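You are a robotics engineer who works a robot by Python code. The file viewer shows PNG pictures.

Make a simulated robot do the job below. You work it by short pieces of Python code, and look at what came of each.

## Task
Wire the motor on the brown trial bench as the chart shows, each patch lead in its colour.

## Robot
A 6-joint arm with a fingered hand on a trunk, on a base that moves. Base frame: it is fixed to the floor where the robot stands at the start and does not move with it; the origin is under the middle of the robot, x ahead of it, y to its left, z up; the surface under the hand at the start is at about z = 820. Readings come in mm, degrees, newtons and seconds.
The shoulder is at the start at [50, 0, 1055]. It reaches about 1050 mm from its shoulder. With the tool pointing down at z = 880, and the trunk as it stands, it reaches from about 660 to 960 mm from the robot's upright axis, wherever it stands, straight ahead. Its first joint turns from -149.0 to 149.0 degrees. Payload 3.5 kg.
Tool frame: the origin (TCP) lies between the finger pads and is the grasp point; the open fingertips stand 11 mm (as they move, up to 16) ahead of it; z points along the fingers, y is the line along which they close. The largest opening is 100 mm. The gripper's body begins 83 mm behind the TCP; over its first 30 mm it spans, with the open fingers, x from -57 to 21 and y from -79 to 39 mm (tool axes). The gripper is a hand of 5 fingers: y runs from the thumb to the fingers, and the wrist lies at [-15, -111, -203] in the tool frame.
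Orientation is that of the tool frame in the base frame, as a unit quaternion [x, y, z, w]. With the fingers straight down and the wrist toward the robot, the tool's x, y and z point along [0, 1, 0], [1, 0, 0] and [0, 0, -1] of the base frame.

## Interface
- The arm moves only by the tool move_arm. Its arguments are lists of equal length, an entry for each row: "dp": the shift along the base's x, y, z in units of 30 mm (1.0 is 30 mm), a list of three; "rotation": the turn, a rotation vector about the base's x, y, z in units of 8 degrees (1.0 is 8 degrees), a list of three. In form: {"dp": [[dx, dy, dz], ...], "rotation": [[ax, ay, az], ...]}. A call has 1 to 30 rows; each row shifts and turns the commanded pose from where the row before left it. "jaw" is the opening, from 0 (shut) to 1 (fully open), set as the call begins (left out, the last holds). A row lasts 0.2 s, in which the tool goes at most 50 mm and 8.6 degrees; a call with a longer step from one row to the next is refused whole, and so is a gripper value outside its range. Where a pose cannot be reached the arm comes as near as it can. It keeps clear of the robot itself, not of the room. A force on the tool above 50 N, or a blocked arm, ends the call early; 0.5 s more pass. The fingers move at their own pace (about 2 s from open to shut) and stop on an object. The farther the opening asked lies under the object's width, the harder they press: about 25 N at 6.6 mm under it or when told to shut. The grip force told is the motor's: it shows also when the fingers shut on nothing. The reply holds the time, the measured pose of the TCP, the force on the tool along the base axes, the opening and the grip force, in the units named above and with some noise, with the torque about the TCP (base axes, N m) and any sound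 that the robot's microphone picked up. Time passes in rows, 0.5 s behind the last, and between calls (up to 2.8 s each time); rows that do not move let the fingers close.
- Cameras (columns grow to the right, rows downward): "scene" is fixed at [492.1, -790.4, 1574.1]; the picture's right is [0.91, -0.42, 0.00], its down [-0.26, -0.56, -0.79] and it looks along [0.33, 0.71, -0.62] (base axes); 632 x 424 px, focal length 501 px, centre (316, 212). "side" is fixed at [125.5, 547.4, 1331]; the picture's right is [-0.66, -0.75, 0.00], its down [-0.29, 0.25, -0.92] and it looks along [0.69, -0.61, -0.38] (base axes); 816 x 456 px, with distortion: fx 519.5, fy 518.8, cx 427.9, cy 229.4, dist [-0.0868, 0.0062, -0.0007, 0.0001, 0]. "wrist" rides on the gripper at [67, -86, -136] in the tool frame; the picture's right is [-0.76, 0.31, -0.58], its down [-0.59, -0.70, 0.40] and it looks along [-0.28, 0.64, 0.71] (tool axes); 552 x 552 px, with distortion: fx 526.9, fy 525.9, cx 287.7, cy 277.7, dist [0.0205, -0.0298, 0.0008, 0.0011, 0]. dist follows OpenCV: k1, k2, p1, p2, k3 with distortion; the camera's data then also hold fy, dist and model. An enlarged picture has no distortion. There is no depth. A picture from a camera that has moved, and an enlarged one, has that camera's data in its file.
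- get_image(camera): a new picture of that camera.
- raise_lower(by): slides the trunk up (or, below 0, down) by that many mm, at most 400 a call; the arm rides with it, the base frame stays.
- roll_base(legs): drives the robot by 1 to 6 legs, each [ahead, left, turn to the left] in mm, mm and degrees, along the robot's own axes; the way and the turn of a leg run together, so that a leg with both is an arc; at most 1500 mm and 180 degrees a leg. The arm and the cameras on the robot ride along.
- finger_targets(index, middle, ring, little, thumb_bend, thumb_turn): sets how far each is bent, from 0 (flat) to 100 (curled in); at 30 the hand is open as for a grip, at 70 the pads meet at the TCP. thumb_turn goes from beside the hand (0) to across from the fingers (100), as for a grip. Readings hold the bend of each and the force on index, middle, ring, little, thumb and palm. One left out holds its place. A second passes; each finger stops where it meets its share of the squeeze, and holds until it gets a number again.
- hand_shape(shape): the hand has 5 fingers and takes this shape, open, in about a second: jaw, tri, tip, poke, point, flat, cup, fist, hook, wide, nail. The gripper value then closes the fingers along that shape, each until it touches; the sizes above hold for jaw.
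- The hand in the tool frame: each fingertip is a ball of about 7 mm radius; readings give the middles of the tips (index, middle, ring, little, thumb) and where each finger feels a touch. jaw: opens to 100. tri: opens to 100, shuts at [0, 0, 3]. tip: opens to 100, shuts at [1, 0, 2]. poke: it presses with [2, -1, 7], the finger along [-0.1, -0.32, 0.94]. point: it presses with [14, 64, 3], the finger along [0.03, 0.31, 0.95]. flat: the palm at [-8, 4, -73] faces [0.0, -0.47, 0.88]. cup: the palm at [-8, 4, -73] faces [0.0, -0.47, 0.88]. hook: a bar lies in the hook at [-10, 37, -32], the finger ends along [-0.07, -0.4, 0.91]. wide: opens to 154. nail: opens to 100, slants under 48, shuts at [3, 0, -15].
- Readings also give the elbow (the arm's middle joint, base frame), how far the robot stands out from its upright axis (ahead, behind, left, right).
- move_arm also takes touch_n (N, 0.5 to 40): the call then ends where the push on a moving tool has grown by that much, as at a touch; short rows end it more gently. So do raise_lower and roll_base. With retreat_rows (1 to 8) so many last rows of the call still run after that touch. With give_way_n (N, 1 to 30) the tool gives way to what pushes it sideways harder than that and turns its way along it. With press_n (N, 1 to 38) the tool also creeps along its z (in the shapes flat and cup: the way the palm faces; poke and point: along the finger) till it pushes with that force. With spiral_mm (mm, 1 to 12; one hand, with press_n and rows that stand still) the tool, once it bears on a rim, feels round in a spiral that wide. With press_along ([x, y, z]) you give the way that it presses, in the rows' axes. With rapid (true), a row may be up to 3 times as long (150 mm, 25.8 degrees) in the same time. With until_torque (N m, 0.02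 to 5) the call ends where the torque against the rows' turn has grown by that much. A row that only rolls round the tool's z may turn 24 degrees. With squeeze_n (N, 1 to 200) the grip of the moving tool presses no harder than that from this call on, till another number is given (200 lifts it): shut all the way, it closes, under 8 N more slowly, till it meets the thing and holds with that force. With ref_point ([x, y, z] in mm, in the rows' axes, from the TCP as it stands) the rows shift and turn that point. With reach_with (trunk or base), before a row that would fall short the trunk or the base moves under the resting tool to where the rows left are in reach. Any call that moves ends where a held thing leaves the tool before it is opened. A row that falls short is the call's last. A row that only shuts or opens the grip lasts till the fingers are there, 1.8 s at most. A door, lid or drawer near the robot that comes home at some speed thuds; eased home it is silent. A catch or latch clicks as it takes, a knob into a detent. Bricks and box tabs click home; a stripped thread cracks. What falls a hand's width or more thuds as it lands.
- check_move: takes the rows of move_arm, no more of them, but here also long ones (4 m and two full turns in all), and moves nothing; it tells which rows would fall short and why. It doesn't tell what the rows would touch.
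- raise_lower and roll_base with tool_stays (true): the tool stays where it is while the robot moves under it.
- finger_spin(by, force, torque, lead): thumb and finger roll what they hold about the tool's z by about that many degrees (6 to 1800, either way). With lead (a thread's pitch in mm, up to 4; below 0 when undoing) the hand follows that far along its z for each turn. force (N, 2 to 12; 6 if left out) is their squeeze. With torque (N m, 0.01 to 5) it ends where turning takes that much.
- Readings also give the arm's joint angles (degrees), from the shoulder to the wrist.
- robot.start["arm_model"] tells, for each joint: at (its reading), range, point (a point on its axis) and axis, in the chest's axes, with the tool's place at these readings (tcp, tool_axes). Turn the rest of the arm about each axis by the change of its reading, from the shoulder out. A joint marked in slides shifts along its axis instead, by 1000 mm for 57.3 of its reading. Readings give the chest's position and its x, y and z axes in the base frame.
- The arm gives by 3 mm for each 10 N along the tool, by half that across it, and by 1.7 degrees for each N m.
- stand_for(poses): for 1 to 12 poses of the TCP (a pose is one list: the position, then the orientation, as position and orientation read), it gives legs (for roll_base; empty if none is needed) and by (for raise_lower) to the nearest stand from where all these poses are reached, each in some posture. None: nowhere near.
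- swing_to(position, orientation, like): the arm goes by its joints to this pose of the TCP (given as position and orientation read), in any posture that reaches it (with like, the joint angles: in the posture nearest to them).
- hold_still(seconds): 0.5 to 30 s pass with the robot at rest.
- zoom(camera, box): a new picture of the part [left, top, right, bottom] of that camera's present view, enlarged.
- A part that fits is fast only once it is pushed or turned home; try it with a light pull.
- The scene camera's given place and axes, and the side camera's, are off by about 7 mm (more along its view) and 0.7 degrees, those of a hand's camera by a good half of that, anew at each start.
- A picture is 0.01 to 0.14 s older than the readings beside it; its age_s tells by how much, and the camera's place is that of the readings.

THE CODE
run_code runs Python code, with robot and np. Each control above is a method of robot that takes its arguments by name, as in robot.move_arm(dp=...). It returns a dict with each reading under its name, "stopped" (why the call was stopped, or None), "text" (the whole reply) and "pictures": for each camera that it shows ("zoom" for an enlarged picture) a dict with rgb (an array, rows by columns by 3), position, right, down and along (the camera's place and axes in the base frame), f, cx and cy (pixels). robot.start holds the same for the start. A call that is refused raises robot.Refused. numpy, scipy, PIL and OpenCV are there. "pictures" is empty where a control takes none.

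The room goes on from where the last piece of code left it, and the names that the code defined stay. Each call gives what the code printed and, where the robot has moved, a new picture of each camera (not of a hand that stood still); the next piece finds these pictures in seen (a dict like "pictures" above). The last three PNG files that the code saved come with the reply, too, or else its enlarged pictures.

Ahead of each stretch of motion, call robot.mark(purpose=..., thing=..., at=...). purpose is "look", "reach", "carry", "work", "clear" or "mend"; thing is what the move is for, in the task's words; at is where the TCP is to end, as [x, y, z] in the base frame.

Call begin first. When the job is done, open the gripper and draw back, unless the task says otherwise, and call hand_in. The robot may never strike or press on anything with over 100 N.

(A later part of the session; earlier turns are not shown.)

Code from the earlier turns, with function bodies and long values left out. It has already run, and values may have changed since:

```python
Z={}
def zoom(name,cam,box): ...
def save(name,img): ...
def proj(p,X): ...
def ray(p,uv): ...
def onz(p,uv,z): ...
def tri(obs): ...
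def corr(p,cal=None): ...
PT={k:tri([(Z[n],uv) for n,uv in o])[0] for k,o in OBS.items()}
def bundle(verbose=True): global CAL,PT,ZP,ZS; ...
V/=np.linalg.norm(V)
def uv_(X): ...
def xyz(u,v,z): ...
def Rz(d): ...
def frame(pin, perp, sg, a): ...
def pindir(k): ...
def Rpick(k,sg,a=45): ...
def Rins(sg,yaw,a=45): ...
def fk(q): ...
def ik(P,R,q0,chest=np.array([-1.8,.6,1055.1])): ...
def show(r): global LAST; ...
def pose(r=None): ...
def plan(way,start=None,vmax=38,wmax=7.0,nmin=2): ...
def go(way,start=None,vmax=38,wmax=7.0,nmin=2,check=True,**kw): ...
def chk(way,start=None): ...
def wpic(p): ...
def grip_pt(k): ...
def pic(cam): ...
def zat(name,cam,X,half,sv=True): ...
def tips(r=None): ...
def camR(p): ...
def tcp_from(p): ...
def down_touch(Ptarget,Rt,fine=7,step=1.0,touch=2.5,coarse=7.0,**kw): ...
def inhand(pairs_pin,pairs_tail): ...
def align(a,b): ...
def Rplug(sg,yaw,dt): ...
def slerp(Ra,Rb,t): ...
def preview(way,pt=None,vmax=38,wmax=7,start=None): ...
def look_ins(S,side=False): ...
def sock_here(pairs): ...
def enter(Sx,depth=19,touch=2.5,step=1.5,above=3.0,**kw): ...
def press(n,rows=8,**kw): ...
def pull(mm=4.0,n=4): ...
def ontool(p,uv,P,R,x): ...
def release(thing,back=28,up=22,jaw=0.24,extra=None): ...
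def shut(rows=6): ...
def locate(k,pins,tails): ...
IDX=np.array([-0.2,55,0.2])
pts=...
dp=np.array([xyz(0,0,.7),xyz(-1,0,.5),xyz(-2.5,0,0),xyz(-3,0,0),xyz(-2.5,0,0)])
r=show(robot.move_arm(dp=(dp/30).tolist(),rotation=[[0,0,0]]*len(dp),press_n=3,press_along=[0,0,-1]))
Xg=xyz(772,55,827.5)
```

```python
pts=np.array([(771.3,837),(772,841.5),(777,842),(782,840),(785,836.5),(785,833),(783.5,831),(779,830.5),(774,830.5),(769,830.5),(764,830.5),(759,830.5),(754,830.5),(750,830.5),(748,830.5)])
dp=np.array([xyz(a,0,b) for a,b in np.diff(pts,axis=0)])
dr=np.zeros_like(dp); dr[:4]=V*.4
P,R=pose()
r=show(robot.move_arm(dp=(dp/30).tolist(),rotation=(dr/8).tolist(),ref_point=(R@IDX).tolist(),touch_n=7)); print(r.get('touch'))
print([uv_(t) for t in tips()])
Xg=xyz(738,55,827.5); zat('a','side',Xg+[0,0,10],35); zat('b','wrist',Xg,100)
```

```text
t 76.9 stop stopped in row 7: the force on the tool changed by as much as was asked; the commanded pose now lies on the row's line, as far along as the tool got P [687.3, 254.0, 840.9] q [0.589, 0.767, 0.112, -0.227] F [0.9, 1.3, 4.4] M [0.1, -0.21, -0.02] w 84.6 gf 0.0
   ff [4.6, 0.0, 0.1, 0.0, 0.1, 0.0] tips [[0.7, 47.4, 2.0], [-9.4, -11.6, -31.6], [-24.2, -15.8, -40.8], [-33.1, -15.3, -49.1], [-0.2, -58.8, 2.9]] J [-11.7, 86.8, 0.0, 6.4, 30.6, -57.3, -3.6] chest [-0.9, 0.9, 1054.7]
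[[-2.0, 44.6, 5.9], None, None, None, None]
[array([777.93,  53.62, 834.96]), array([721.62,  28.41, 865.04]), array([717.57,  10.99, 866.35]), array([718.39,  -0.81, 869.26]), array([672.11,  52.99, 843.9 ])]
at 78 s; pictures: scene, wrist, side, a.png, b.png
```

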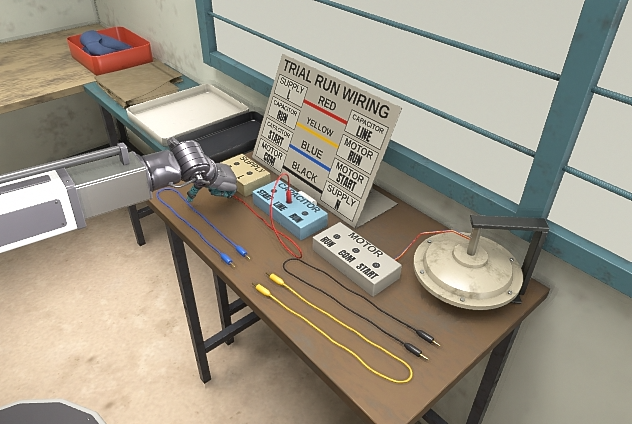

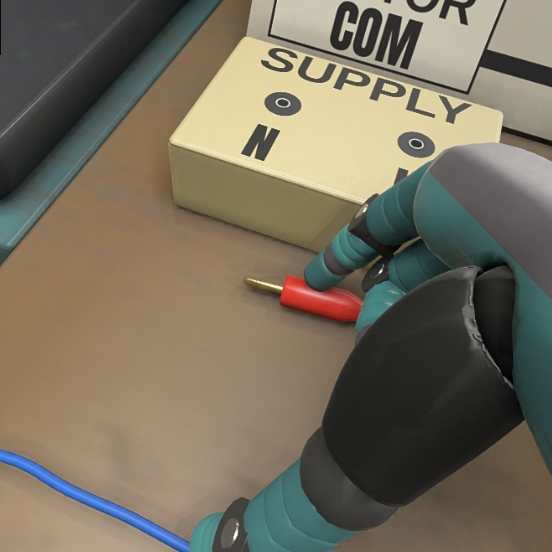

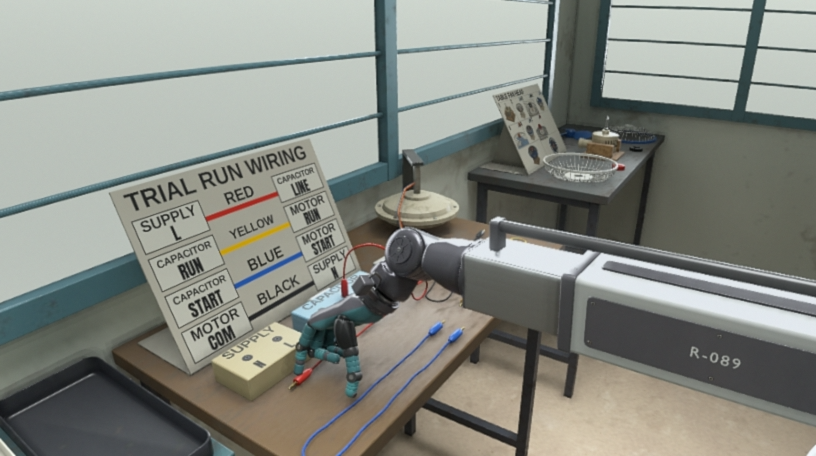

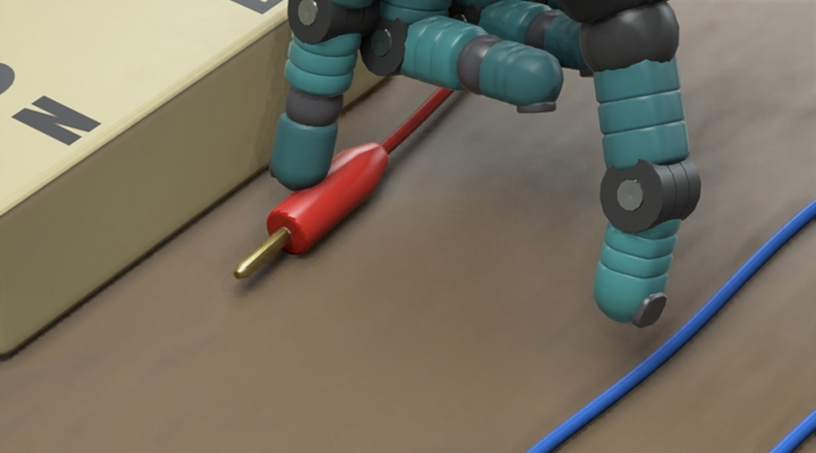

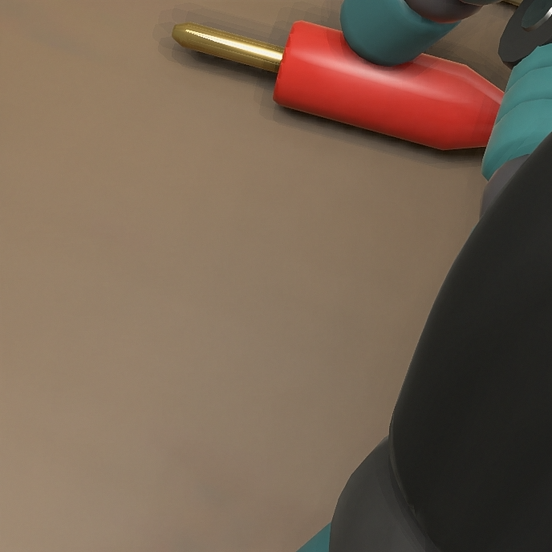

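```python
locate('R1',[('a',(237,275)),('b',(174,33))],[('a',(384,150)),('b',(512,124))])
X,e=tri([(corr(Z['a']),(300,161)),(corr(Z['b']),(386,20))]); print('index ball',uv_(X),e)
zat('c','side',xyz(780,55,845),25); zat('d','wrist',xyz(780,50,845),90)
```

```text
R1 [769.48  81.86 826.87] [0.13 0.13] [771.68  31.03 829.08] [0.37 0.37] 50.92565710621491
index ball [776.56  52.9  837.6 ] [np.float64(0.3324797336892386), np.float64(0.3324797336890989)]
at 80 s; pictures: c.png, d.png
```

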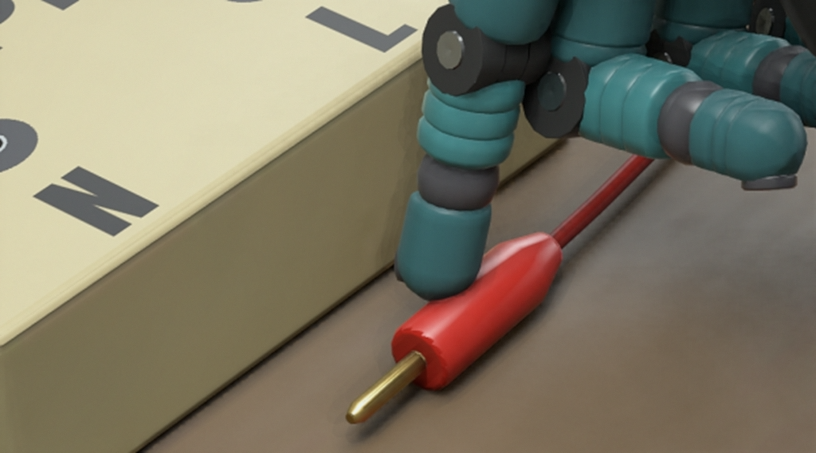

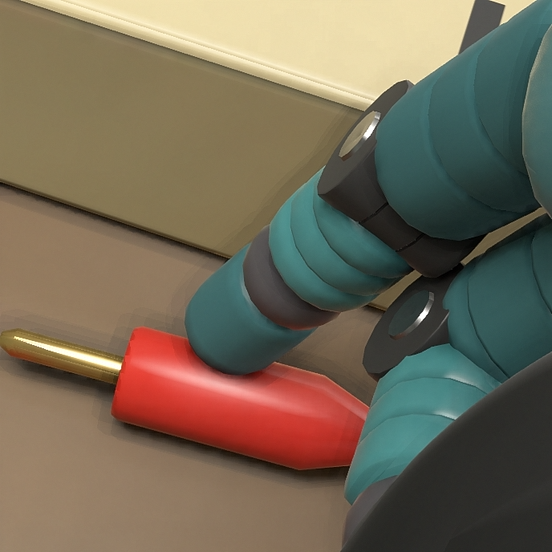

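```python
P,R=pose(); print(uv_(P+R@IDX))
dp=np.array([xyz(0,0,4),xyz(0,0,5),xyz(1,0,2),xyz(1,0,0),xyz(0,0,-3),xyz(0,0,-4),xyz(0,0,-4),xyz(0,0,-2.5),xyz(0,0,-1.5)])
r=show(robot.move_arm(dp=(dp/30).tolist(),rotation=[[0,0,0]]*len(dp),touch_n=8)); print(r.get('touch'))
print([uv_(t) for t in tips()])
zat('c','side',xyz(780,55,845),25); zat('d','wrist',xyz(780,50,845),90)
```

```text
[785.61  51.98 835.37]
t 84.4 stop None P [689.8, 254.5, 836.4] q [0.589, 0.767, 0.111, -0.229] F [-0.5, -0.4, -0.3] M [-0.01, -0.03, 0.0] w 99.1 gf 0.0
   ff [0.0, 0.0, 0.0, 0.0, 0.0, 0.0] tips [[0.3, 54.6, 0.0], [-9.4, -11.6, -31.6], [-24.2, -15.8, -40.8], [-33.1, -15.3, -49.1], [-0.2, -58.8, 2.9]] J [-11.7, 86.3, 0.0, 6.6, 30.6, -57.2, -3.7] chest [-0.7, 0.9, 1054.7]
None
[array([787.77,  52.16, 831.11]), array([724.27,  28.13, 860.53]), array([720.25,  10.71, 861.82]), array([721.08,  -1.09, 864.71]), array([674.66,  52.71, 839.63])]
at 84 s; pictures: scene, wrist, side, c.png, d.png
```

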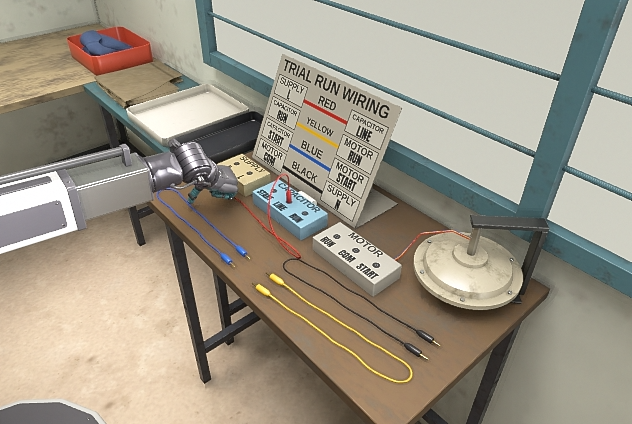

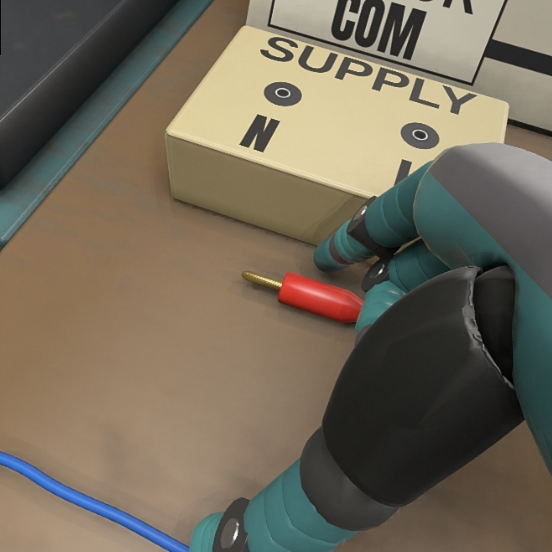

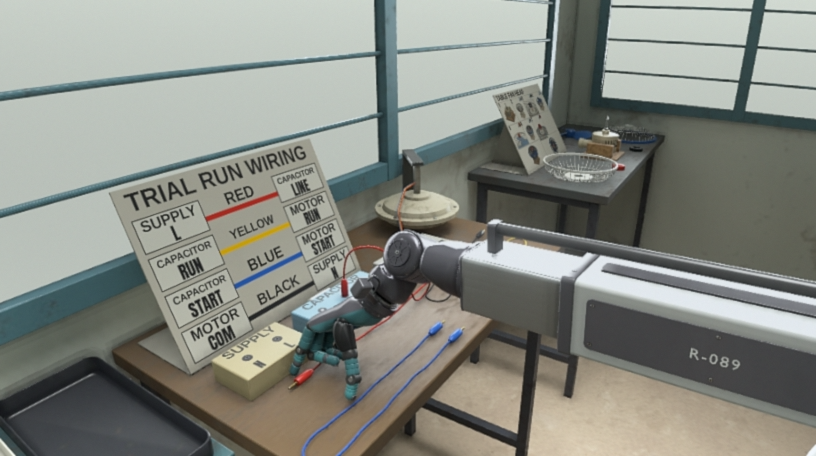

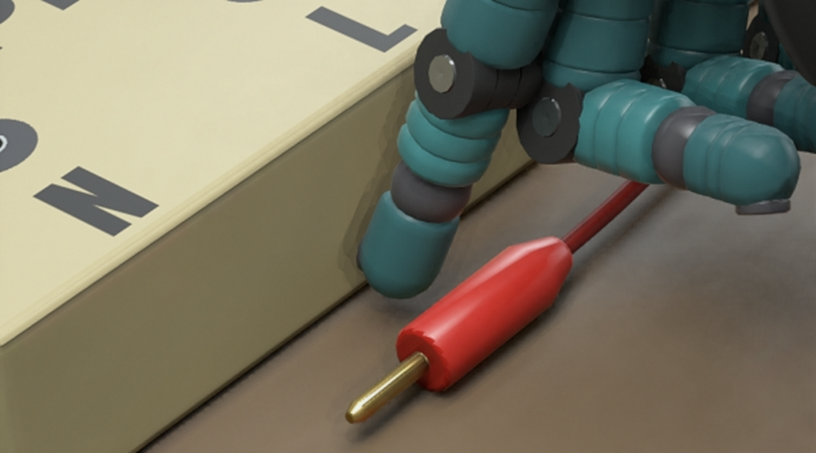

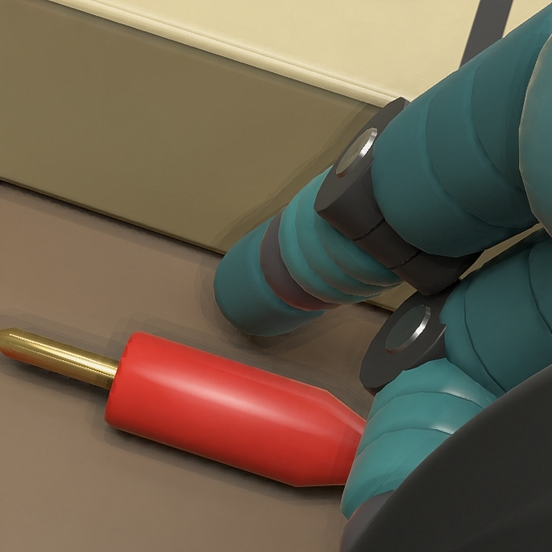

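```python
dp=np.array([xyz(-2,-2,-1),xyz(-3,-2,-.5)]+[xyz(-5,0,0)]*7+[xyz(-2,0,0)])
r=show(robot.move_arm(dp=(dp/30).tolist(),rotation=[[0,0,0]]*len(dp),touch_n=6)); print(r.get('touch'))
print([uv_(t) for t in tips()])
Xg=xyz(735,55,827.5); zat('a','side',Xg+[0,0,10],35); zat('b','wrist',Xg,100)
```

```text
t 86.7 stop None P [650.0, 237.5, 835.3] q [0.59, 0.766, 0.111, -0.229] F [-0.1, 0.6, 0.2] M [0.0, -0.02, -0.02] w 99.5 gf 0.1
   ff [0.1, 0.0, 0.0, 0.0, 0.0, 0.0] tips [[0.1, 54.5, -1.0], [-9.4, -11.6, -31.6], [-24.2, -15.8, -40.8], [-33.1, -15.3, -49.1], [-0.2, -58.8, 2.9]] J [-10.9, 85.9, 0.0, 4.2, 31.1, -57.2, -4.7] chest [-0.8, 0.9, 1054.7]
None
[array([744.79,  46.15, 830.76]), array([681.26,  22.95, 859.44]), array([677.19,   5.54, 860.73]), array([678.  ,  -6.26, 863.62]), array([631.7 ,  47.66, 838.57])]
at 87 s; pictures: scene, wrist, side, a.png, b.png
```

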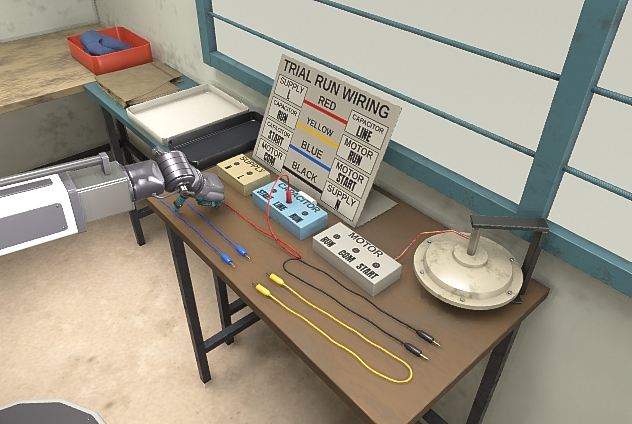

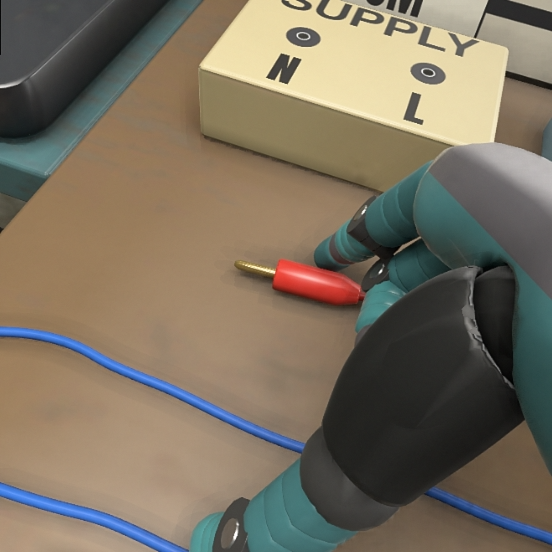

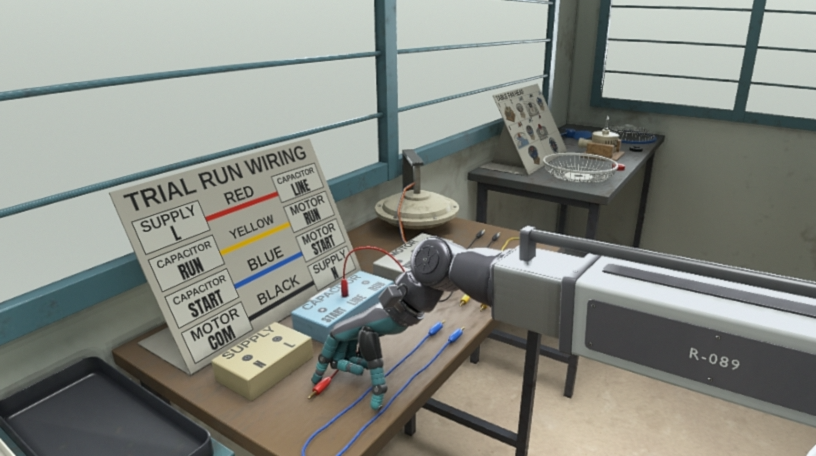

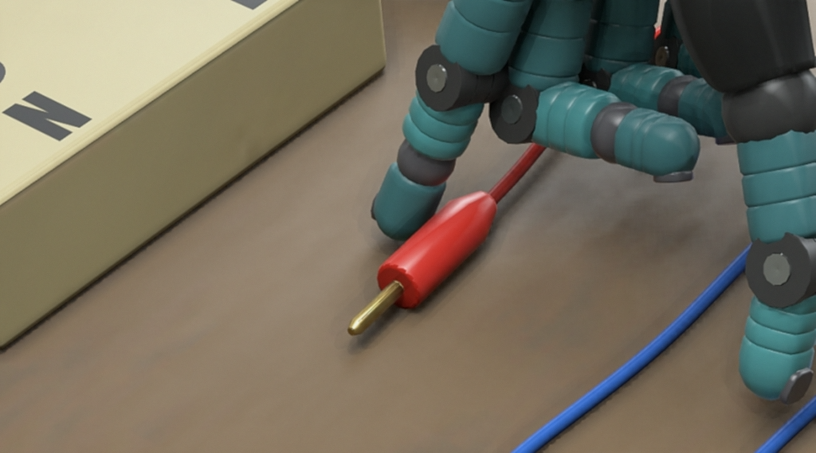

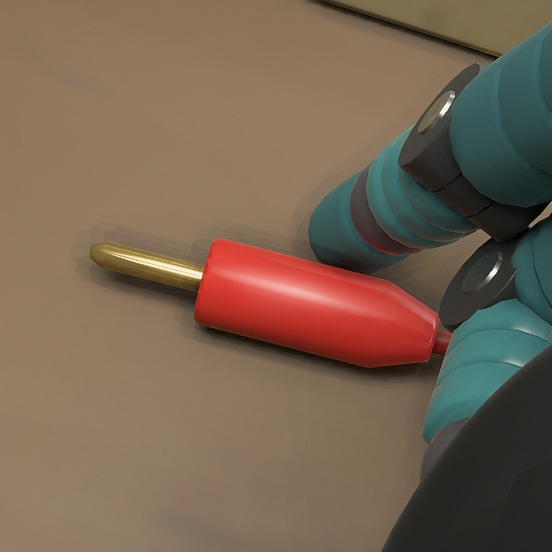

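```python
locate('R1',[('a',(351,331)),('b',(91,253))],[('a',(491,197)),('b',(435,337))])
PIN=np.array([2.9,-0.7,-14.2])
def grip_pt(k,back=18.5): return PT[k+'t']+back*pindir(k)
def settle(rows=5):
    r=show(robot.move_arm(dp=[[0,0,0]]*rows,rotation=[[0,0,0]]*rows,press_n=3,press_along=[0,0,-1])); print(r.get('touch'),[uv_(t) for t in tips()[[0,4]]]); return r
G=grip_pt('R1'); Rg=Rpick('R1',1,31)
Pt=np.array([G[0],G[1],833.5])-Rg@PIN
robot.mark(purpose='reach',thing='red patch lead, second plug',at=Pt.tolist())
P,R=pose()
way=[(P+xyz(10,0,9),slerp(R,Rg,.3)),(Pt+xyz(-6,0,20),Rg),(Pt+xyz(0,0,11),Rg),(Pt,Rg)]
r=go(way,vmax=8,wmax=3,jaw=0.24)
print([uv_(t) for t in tips()[[0,4]]],uv_(G))
zat('a','side',G+[0,0,10]-10*V,35); zat('b','wrist',G,110)
print(proj(corr(Z['b']),[PT['R1p'],PT['R1t']]))
```

```text
R1 [729.71  81.41 826.58] [0.61 0.61] [732.88  30.81 829.37] [0.19 0.19] 50.77365092725586
t 89.1 stop None P [686.8, 257.0, 819.3] q [0.555, 0.788, 0.152, -0.22] F [-0.6, 0.0, 0.5] M [-0.01, 0.01, 0.02] w 24.1 gf 0.0
   ff [0.1, 0.0, 0.1, 0.0, 0.0, 0.1] tips [[2.1, 19.1, -14.4], [-9.4, -11.6, -31.6], [-23.8, -17.3, -41.0], [-33.1, -15.3, -49.1], [2.7, -19.9, -15.4]] J [-10.7, 83.3, 0.0, 6.2, 38.8, -53.0, -14.0] chest [-0.7, 0.9, 1054.7]
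   rows 10 err [-1.06  0.52 -0.53] [-0.08  0.25 -0.04]
[array([750.72,  50.51, 832.63]), array([711.8 ,  48.1 , 833.98])] [731.72  49.28 829.37]
[[ 42.26 209.94]
 [415.4  323.15]]
at 89 s; pictures: scene, wrist, side, a.png, b.png
```

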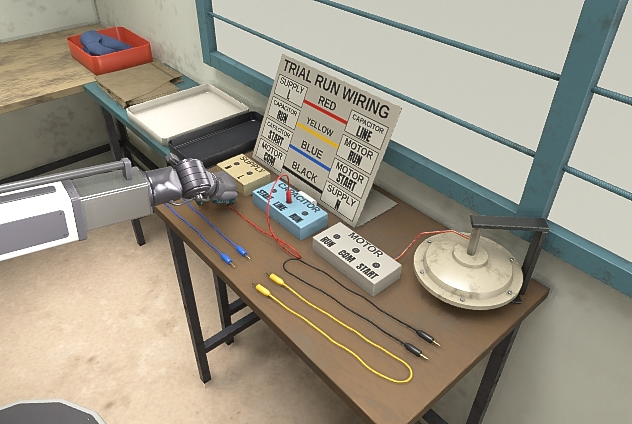

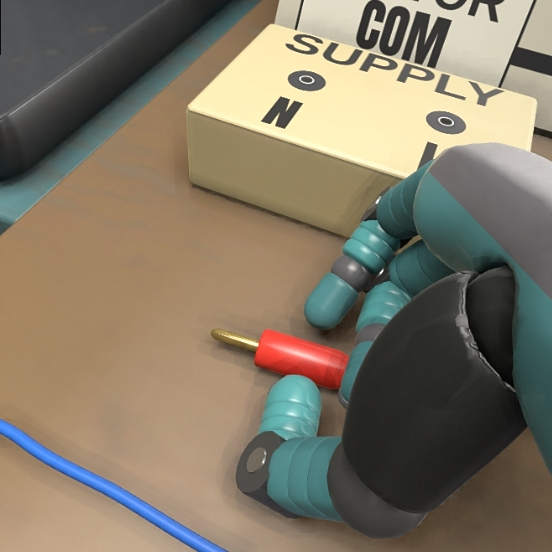

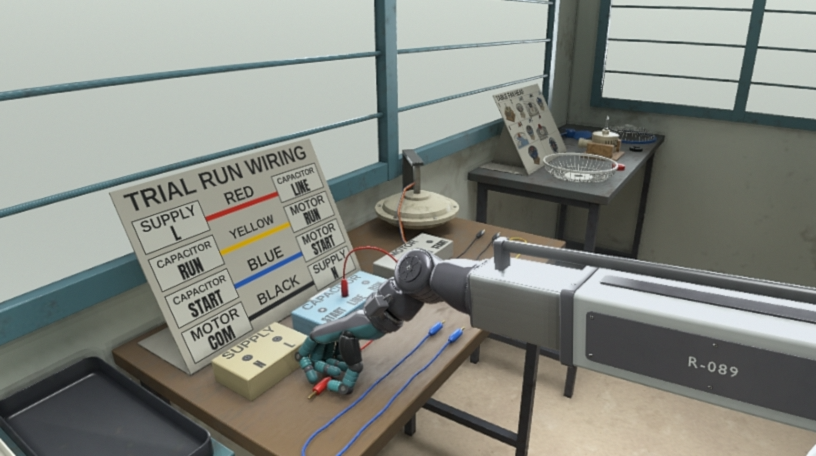

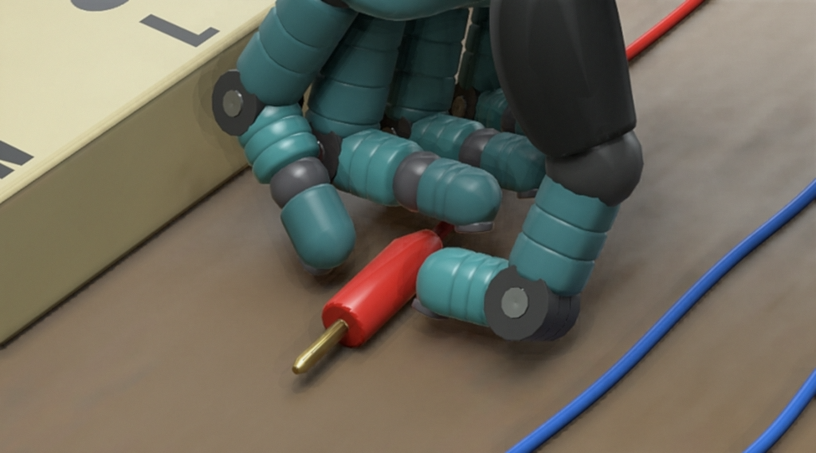

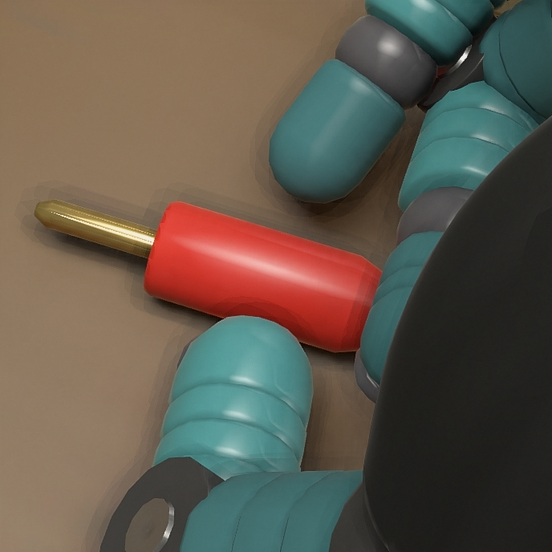

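```python
r=settle(); r=shut()
def lift(mm=16,sq=10):
    dp=np.array([[0,0,mm*w] for w in(.12,.25,.38,.25)])
    r=show(robot.move_arm(dp=(dp/30).tolist(),rotation=[[0,0,0]]*len(dp),squeeze_n=sq)); print(r.get('touch')); return r
robot.mark(purpose='carry',thing='red patch lead to SUPPLY L',at=(PT['L']+[0,0,40]).tolist())
r=lift()
C=tips()[[0,4]].mean(0); zat('a','side',C-10*V,35); zat('b','wrist',C,110)
```

```text
t 90.3 stop None P [687.5, 256.8, 815.3] q [0.555, 0.788, 0.151, -0.22] F [0.7, 0.2, 0.1] M [0.01, -0.05, -0.01] w 24.2 gf 0.0
   ff [0.2, 0.0, 0.1, 0.0, 0.0, 0.1] tips [[2.9, 19.1, -14.2], [-8.5, -10.4, -32.4], [-23.8, -17.3, -41.0], [-32.6, -15.4, -48.6], [2.7, -19.9, -15.4]] J [-10.7, 82.9, 0.0, 6.2, 39.0, -52.7, -14.3] chest [-0.7, 0.9, 1054.7]
None [array([751.31,  50.94, 828.85]), array([712.44,  47.72, 830.02])]
t 93.3 stop None P [685.5, 257.8, 814.7] q [0.555, 0.788, 0.152, -0.219] F [-0.9, -0.6, 2.4] M [-0.05, -0.01, -0.01] w 6.4 gf 5.5
   ff [7.1, 0.0, 0.1, 0.0, 8.4, 0.0] tips [[4.3, 10.4, -14.6], [-8.0, -14.9, -46.2], [-22.5, -19.3, -53.0], [-32.6, -17.2, -60.8], [3.3, -12.3, -15.2]] J [-10.7, 82.8, 0.0, 6.2, 39.0, -52.5, -14.4] chest [-1.0, 0.8, 1054.7]
[[3.1, 5.6, -13.5], None, None, None, [3.7, -6.5, -13.3]] [array([740.89,  52.9 , 829.4 ]), array([718.31,  50.35, 829.48])]
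t 94.5 stop None P [688.3, 257.4, 828.2] q [0.555, 0.788, 0.151, -0.219] F [0.2, 0.3, -0.8] M [-0.01, 0.02, -0.01] w 4.4 gf 9.9
   ff [9.2, 0.0, 0.0, 0.1, 9.7, 0.0] tips [[3.6, 8.9, -15.7], [-8.0, -15.7, -49.7], [-22.5, -19.6, -55.5], [-32.3, -16.5, -62.3], [3.0, -12.1, -13.5]] J [-10.7, 84.3, 0.0, 6.2, 38.3, -53.7, -13.3] chest [-0.7, 0.9, 1054.7]
[[4.1, 5.3, -14.2], None, None, None, [3.0, -6.5, -13.6]]
at 95 s; pictures: scene, wrist, side, a.png, b.png
```

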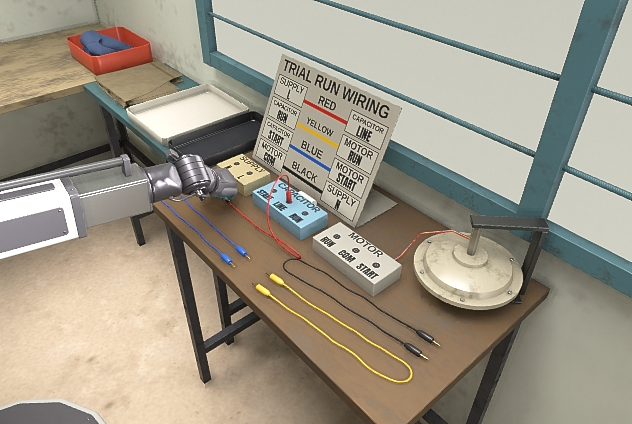

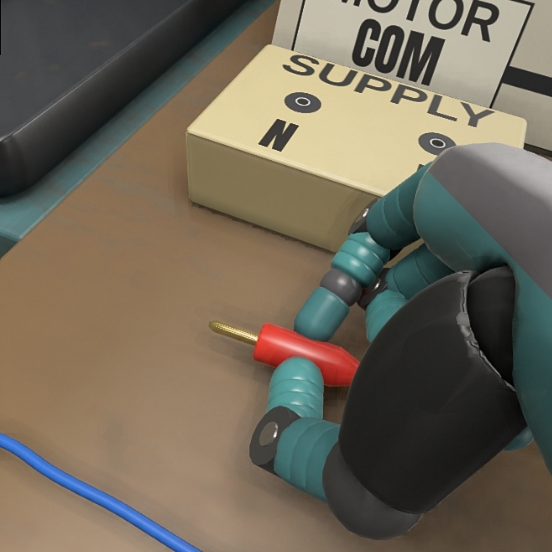

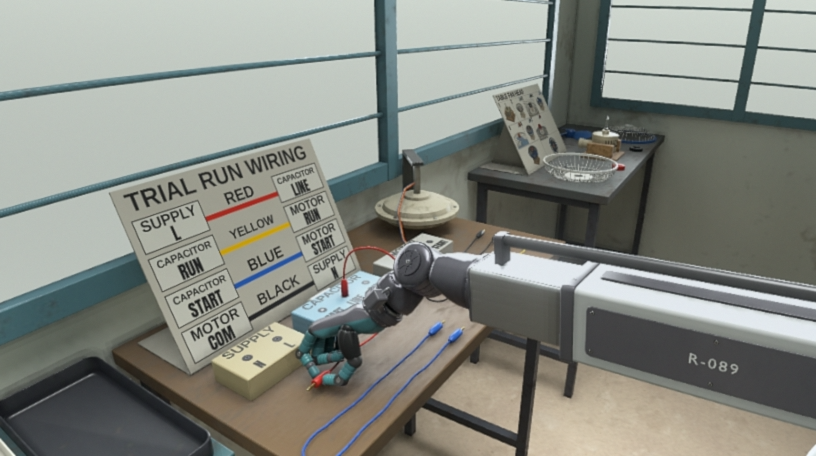

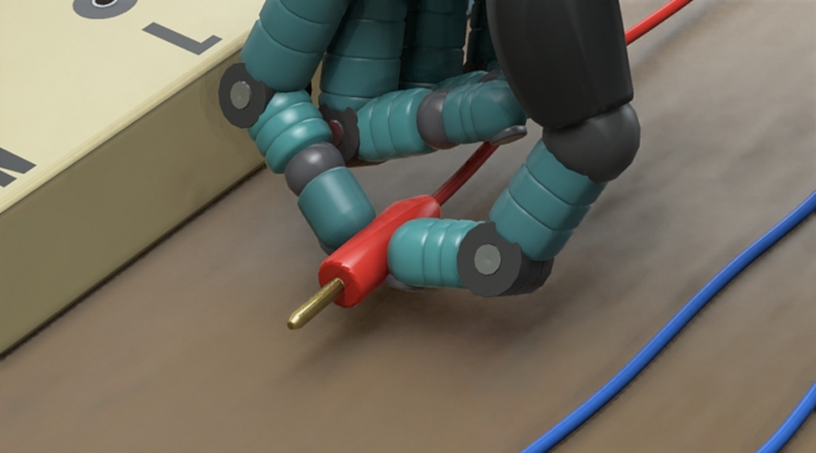

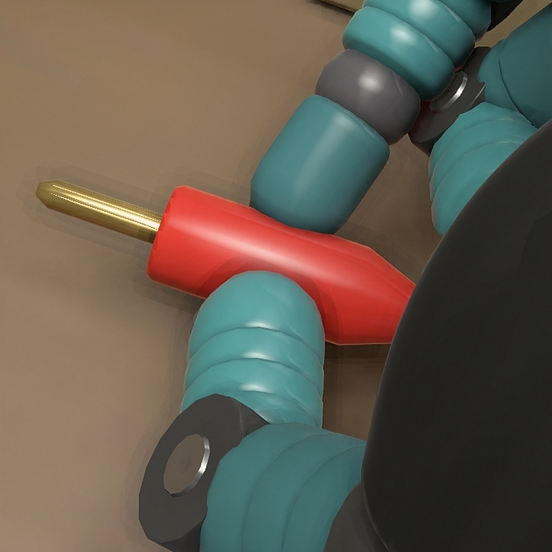

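```python
pt,dt=inhand([('a',(290,326)),('b',(38,191))],[('a',(436,202)),('b',(420,322))])
S=PT['L']; Ri=Rplug(1,-70,dt); Pe=S+[0,0,11]-Ri@pt
P,R=pose(); Rm=slerp(R,Ri,.55)
way=[(P+[0,0,38],slerp(R,Ri,.1)),(xyz(782,42,922)-Rm@PIN,Rm),(Pe,Ri)]
r=go(way,vmax=16,wmax=6); print(r.get('touch'))
look_ins(S)
```

```text
pin [729.77  82.56 842.9 ] [0.26 0.26] tail [732.49  31.4  842.56] [0.48 0.48] len 51.2 dir uvz [-0.05  1.    0.01] | tool pin [31.4  -1.39  1.65] dir [0.86 0.01 0.51]
t 98.7 stop None P [807.1, 254.5, 902.0] q [0.39, 0.776, -0.225, 0.442] F [-0.3, 0.6, -0.2] M [0.0, -0.03, 0.01] w 3.9 gf 10.5
   ff [9.2, 0.1, 0.0, 0.0, 9.4, 0.1] tips [[3.6, 8.9, -15.7], [-8.0, -15.7, -49.7], [-22.5, -19.6, -55.5], [-32.3, -16.5, -62.3], [3.0, -12.1, -13.5]] J [-29.5, 86.8, 0.0, 10.1, -58.6, -45.5, -1.5] chest [-0.6, 1.3, 1054.7]
   rows 19 err [-0.34 -0.82  2.19] [ 0.19 -0.16  0.27]
[[3.8, 4.9, -13.3], None, None, None, [2.0, -6.5, -13.6]]
a sock,pin,tail [[320.9, 265.6], [318.6, 241.6], [309.4, 139.9]]
b sock,pin,tail [[96.2, 215.2], [178.0, 249.2], [524.3, 369.4]]
at 99 s; pictures: scene, wrist, side, a.png, b.png
```

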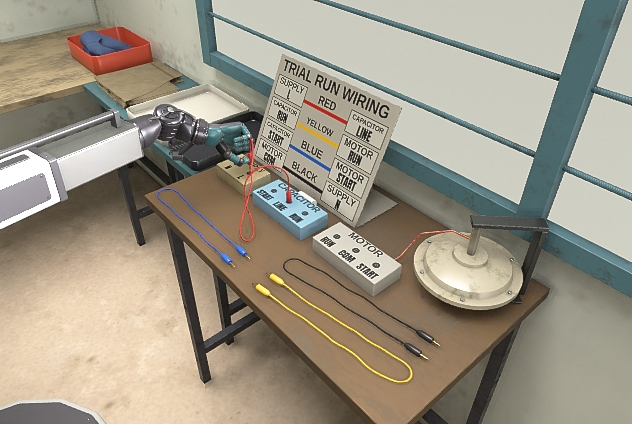

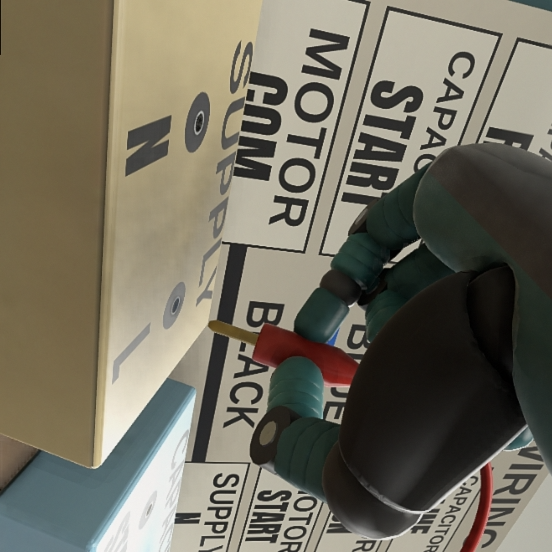

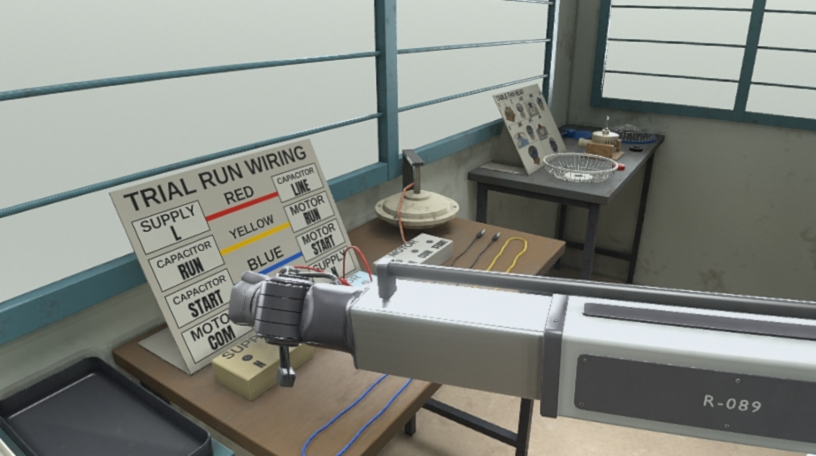

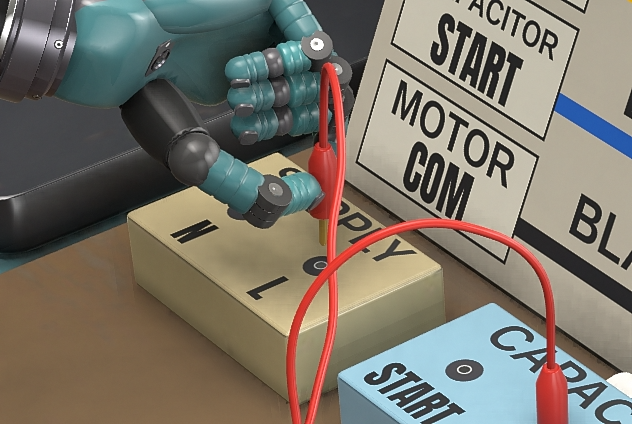

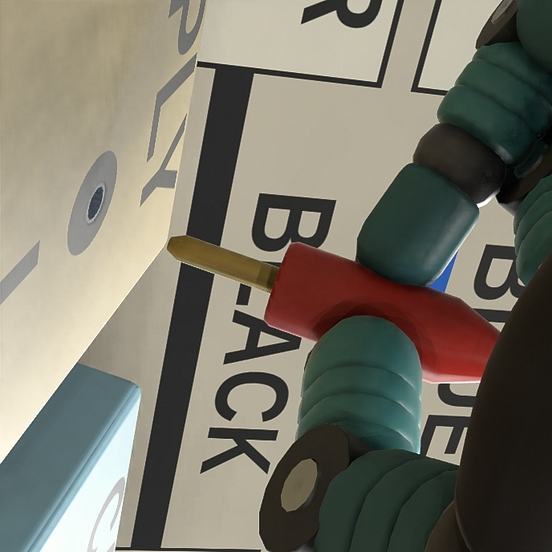

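```python
Sx=sock_here([('a',(321,265.6)),('b',(94,203))]); print(uv_(S))
pt,dt=inhand([('a',(323,246)),('b',(167,244))],[('a',(322,146)),('b',(508,357))])
robot.mark(purpose='work',thing='red patch lead into SUPPLY L',at=(pose()[0]+[0,0,-30]).tolist())
r=enter(Sx,touch=3)
zat('c','scene',S+[0,0,22],17); zat('d','wrist',S+[0,0,15],75)
for n in 'cd': print(n,proj(corr(Z[n]),[S,S+[0,0,10],S+[0,0,44]]).round(1).tolist())
```

```text
socket [840.98  33.97 859.97] [0.07 0.07]
[840.12  32.7  860.93]
pin [841.08  31.08 871.8 ] [0.15 0.15] tail [843.79  29.33 923.28] [0.64 0.64] len 51.6 dir uvz [-0.05  0.03 -1.  ] | tool pin [32.68 -0.33  4.05] dir [ 0.89 -0.03  0.46]
t 101.4 stop stopped in row 11: the force on the tool changed by as much as was asked; the commanded pose now lies on the row's line, as far along as the tool got P [803.4, 258.7, 882.6] q [0.391, 0.76, -0.224, 0.469] F [-1.0, -0.3, 0.2] M [-0.01, 0.0, -0.02] w 3.9 gf 10.1
   ff [11.1, 0.0, 0.1, 0.0, 11.3, 0.0] tips [[3.6, 8.9, -15.7], [-8.0, -15.7, -49.7], [-22.5, -19.6, -55.5], [-32.3, -16.5, -62.3], [3.0, -12.1, -13.5]] J [-30.4, 84.1, 0.0, 9.9, -66.3, -44.3, 5.5] chest [-0.8, 1.3, 1054.7]
   pin vs socket [-0.81  0.93 -8.24] touch [[4.0, 5.0, -13.9], None, None, None, [3.1, -7.4, -12.2]] None
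c [[323.9, 300.4], [320.4, 260.3], [308.1, 120.9]]
d [[115.8, 221.3], [222.4, 258.0], [590.8, 384.8]]
at 101 s; pictures: scene, wrist, side, c.png, d.png
```

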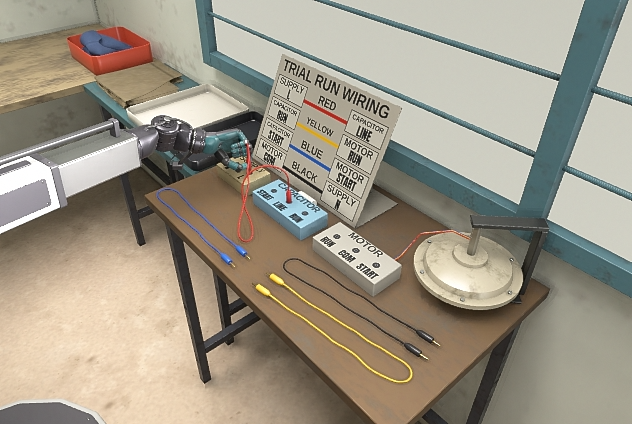

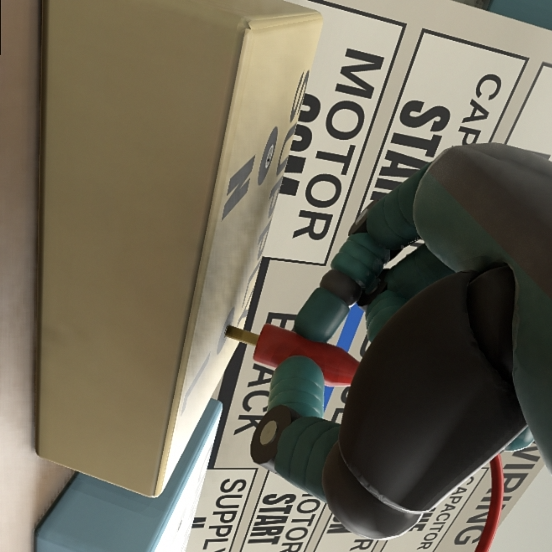

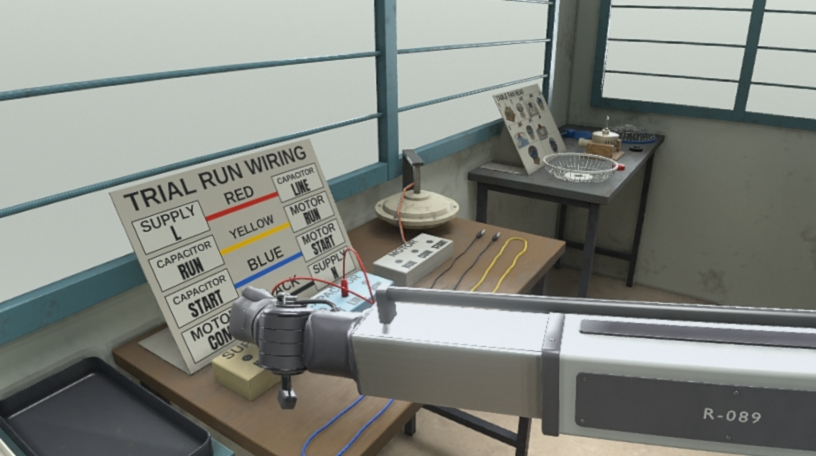

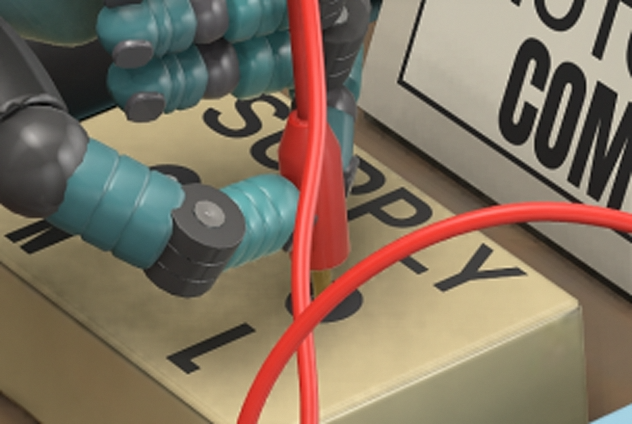

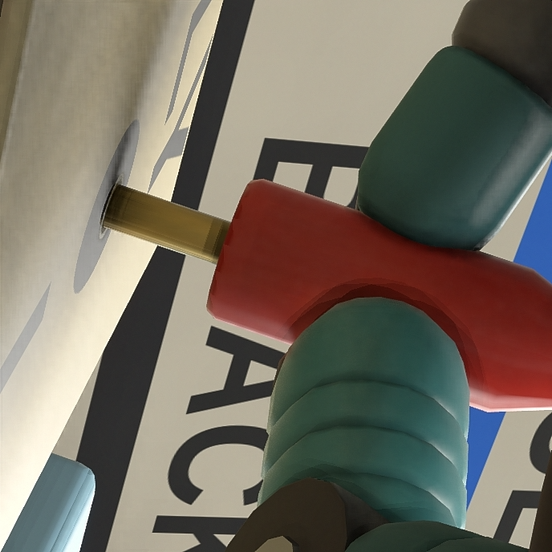

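```python
def press(n,rows=8,shift=(0,0,0),**kw):
    z0=pose()[0][2]; dp=np.zeros((rows,3)); dp[:3]=np.array(shift)/3
    r=show(robot.move_arm(dp=(dp/30).tolist(),rotation=[[0,0,0]]*rows,press_n=n,press_along=[0,0,-1],**kw))
    P,R=pose(); print('   dz',round(P[2]-z0,1),'pin vs socket',uv_(P+R@pt-Sx),'touch',r.get('touch'),[l for l in r['text'].split('\n') if 'heard' in l or 'mean' in l]); return r
def look_home(S):
    zat('c','scene',S+[0,0,20],17); zat('d','wrist',S+[0,0,15],75)
    for n in 'cd': print(n,proj(corr(Z[n]),[S,S+[0,0,34]]).round(1).tolist())
r=press(16,rows=11,shift=xyz(.3,-.8,0),squeeze_n=20)
look_home(S)
```

```text
t 104.1 stop None P [803.5, 258.2, 870.9] q [0.392, 0.76, -0.222, 0.468] F [-0.8, -0.1, 9.3] M [0.06, 0.07, 0.01] w 3.4 gf 20.1
   ff [22.2, 0.0, 0.0, 0.1, 21.2, 0.0] tips [[4.1, 7.8, -16.2], [-8.0, -15.7, -49.7], [-22.5, -19.6, -55.5], [-32.3, -16.5, -62.3], [1.0, -11.3, -15.1]] J [-30.4, 82.9, 0.0, 10.0, -67.3, -43.7, 7.1] chest [-1.3, 0.5, 1054.4]
   dz -11.7 pin vs socket [ -0.79   0.56 -19.9 ] touch [[2.5, 4.8, -12.7], None, None, None, [2.1, -6.6, -11.5]] ['mean force: [-0.2, 1.46, 8.86]', 'heard: snap']
c [[322.7, 292.9], [310.6, 154.9]]
d [[112.4, 220.1], [486.2, 348.5]]
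at 104 s; pictures: scene, wrist, side, c.png, d.png
```

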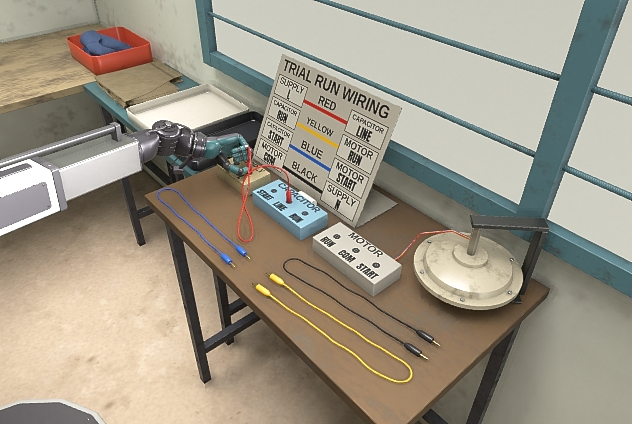

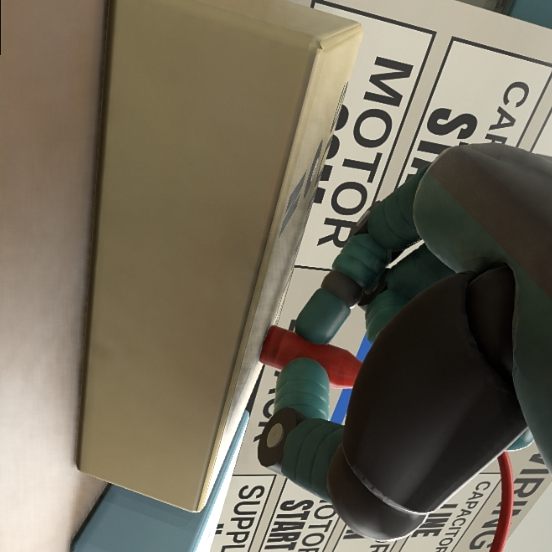

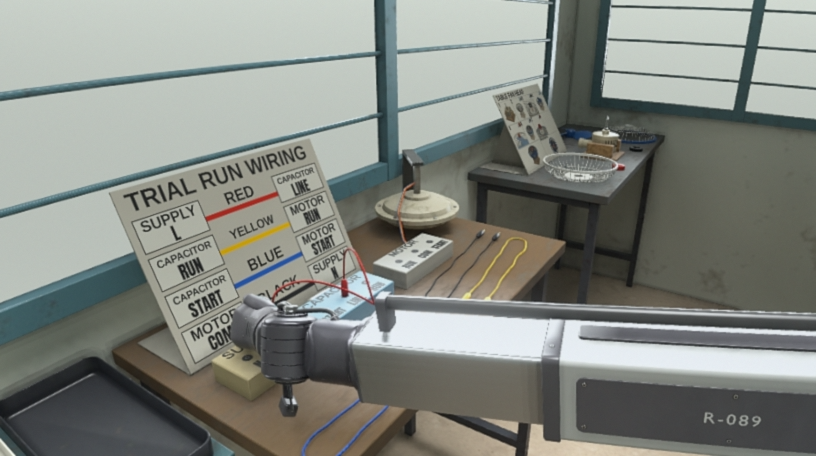

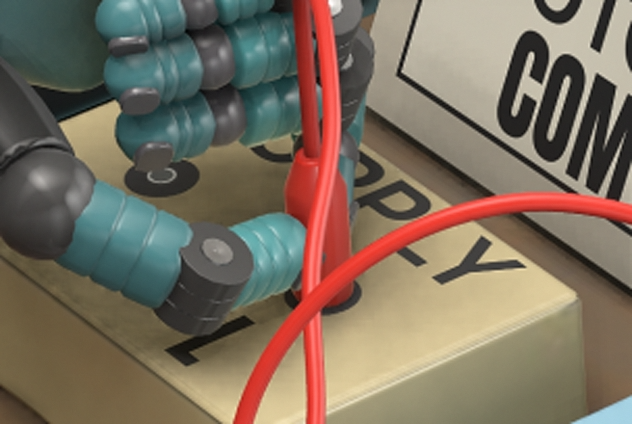

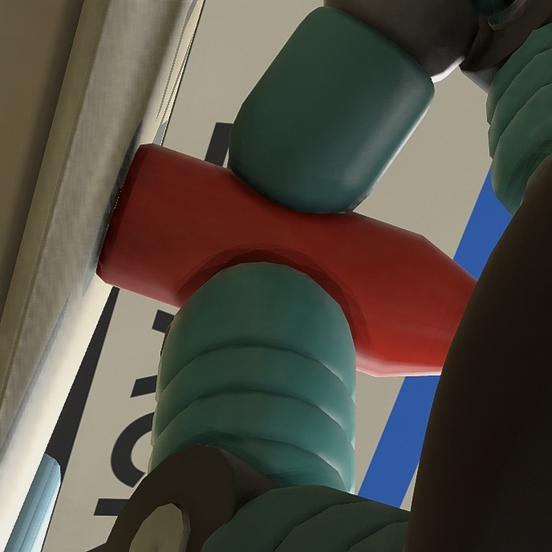

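```python
def pull_release(thing,mm=6.0,**kw):
    z0=pose()[0][2]; r=pull(mm,4)
    mf=r.get('mean force',r['ft_force']); ok=(mf[2]<-1.5) and (pose()[0][2]-z0<2.8)
    print('holds',ok,mf)
    if ok: release(thing,**kw)
    return ok
ok=pull_release('red patch lead in SUPPLY L',6.2)
zat('a','scene',xyz(760,-70,870),75); zat('b','side',xyz(760,-150,870),100)
```

```text
t 105.6 stop None P [803.8, 258.0, 871.4] q [0.39, 0.76, -0.224, 0.469] F [-0.5, 0.7, -1.6] M [-0.03, 0.01, 0.01] w 3.4 gf 19.7
   ff [21.1, 0.0, 0.0, 0.0, 19.0, 0.0] tips [[4.3, 7.7, -15.3], [-7.1, -16.7, -49.9], [-22.5, -19.6, -55.5], [-32.3, -16.5, -62.3], [2.3, -12.0, -14.4]] J [-30.4, 83.1, 0.0, 9.9, -67.3, -43.8, 6.7] chest [-1.1, 1.8, 1054.6]
   dz 0.5 ['mean force: [-0.26, 1.33, -2.58]']
holds True [-0.26, 1.33, -2.58]
t 108.3 stop None P [786.5, 280.8, 895.7] q [0.392, 0.76, -0.223, 0.468] F [-0.9, -0.4, 0.6] M [0.01, 0.03, 0.0] w 24.4 gf 0.0
   ff [0.1, 0.1, 0.0, 0.0, 0.0, 0.1] tips [[2.9, 18.9, -13.8], [-9.2, -11.9, -32.3], [-23.8, -16.9, -42.6], [-32.5, -16.3, -49.4], [2.3, -19.8, -15.7]] J [-32.8, 85.1, 0.0, 9.6, -66.1, -46.9, 5.6] chest [-1.4, 1.6, 1054.7]
at 108 s; pictures: scene, wrist, side, a.png, b.png
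```

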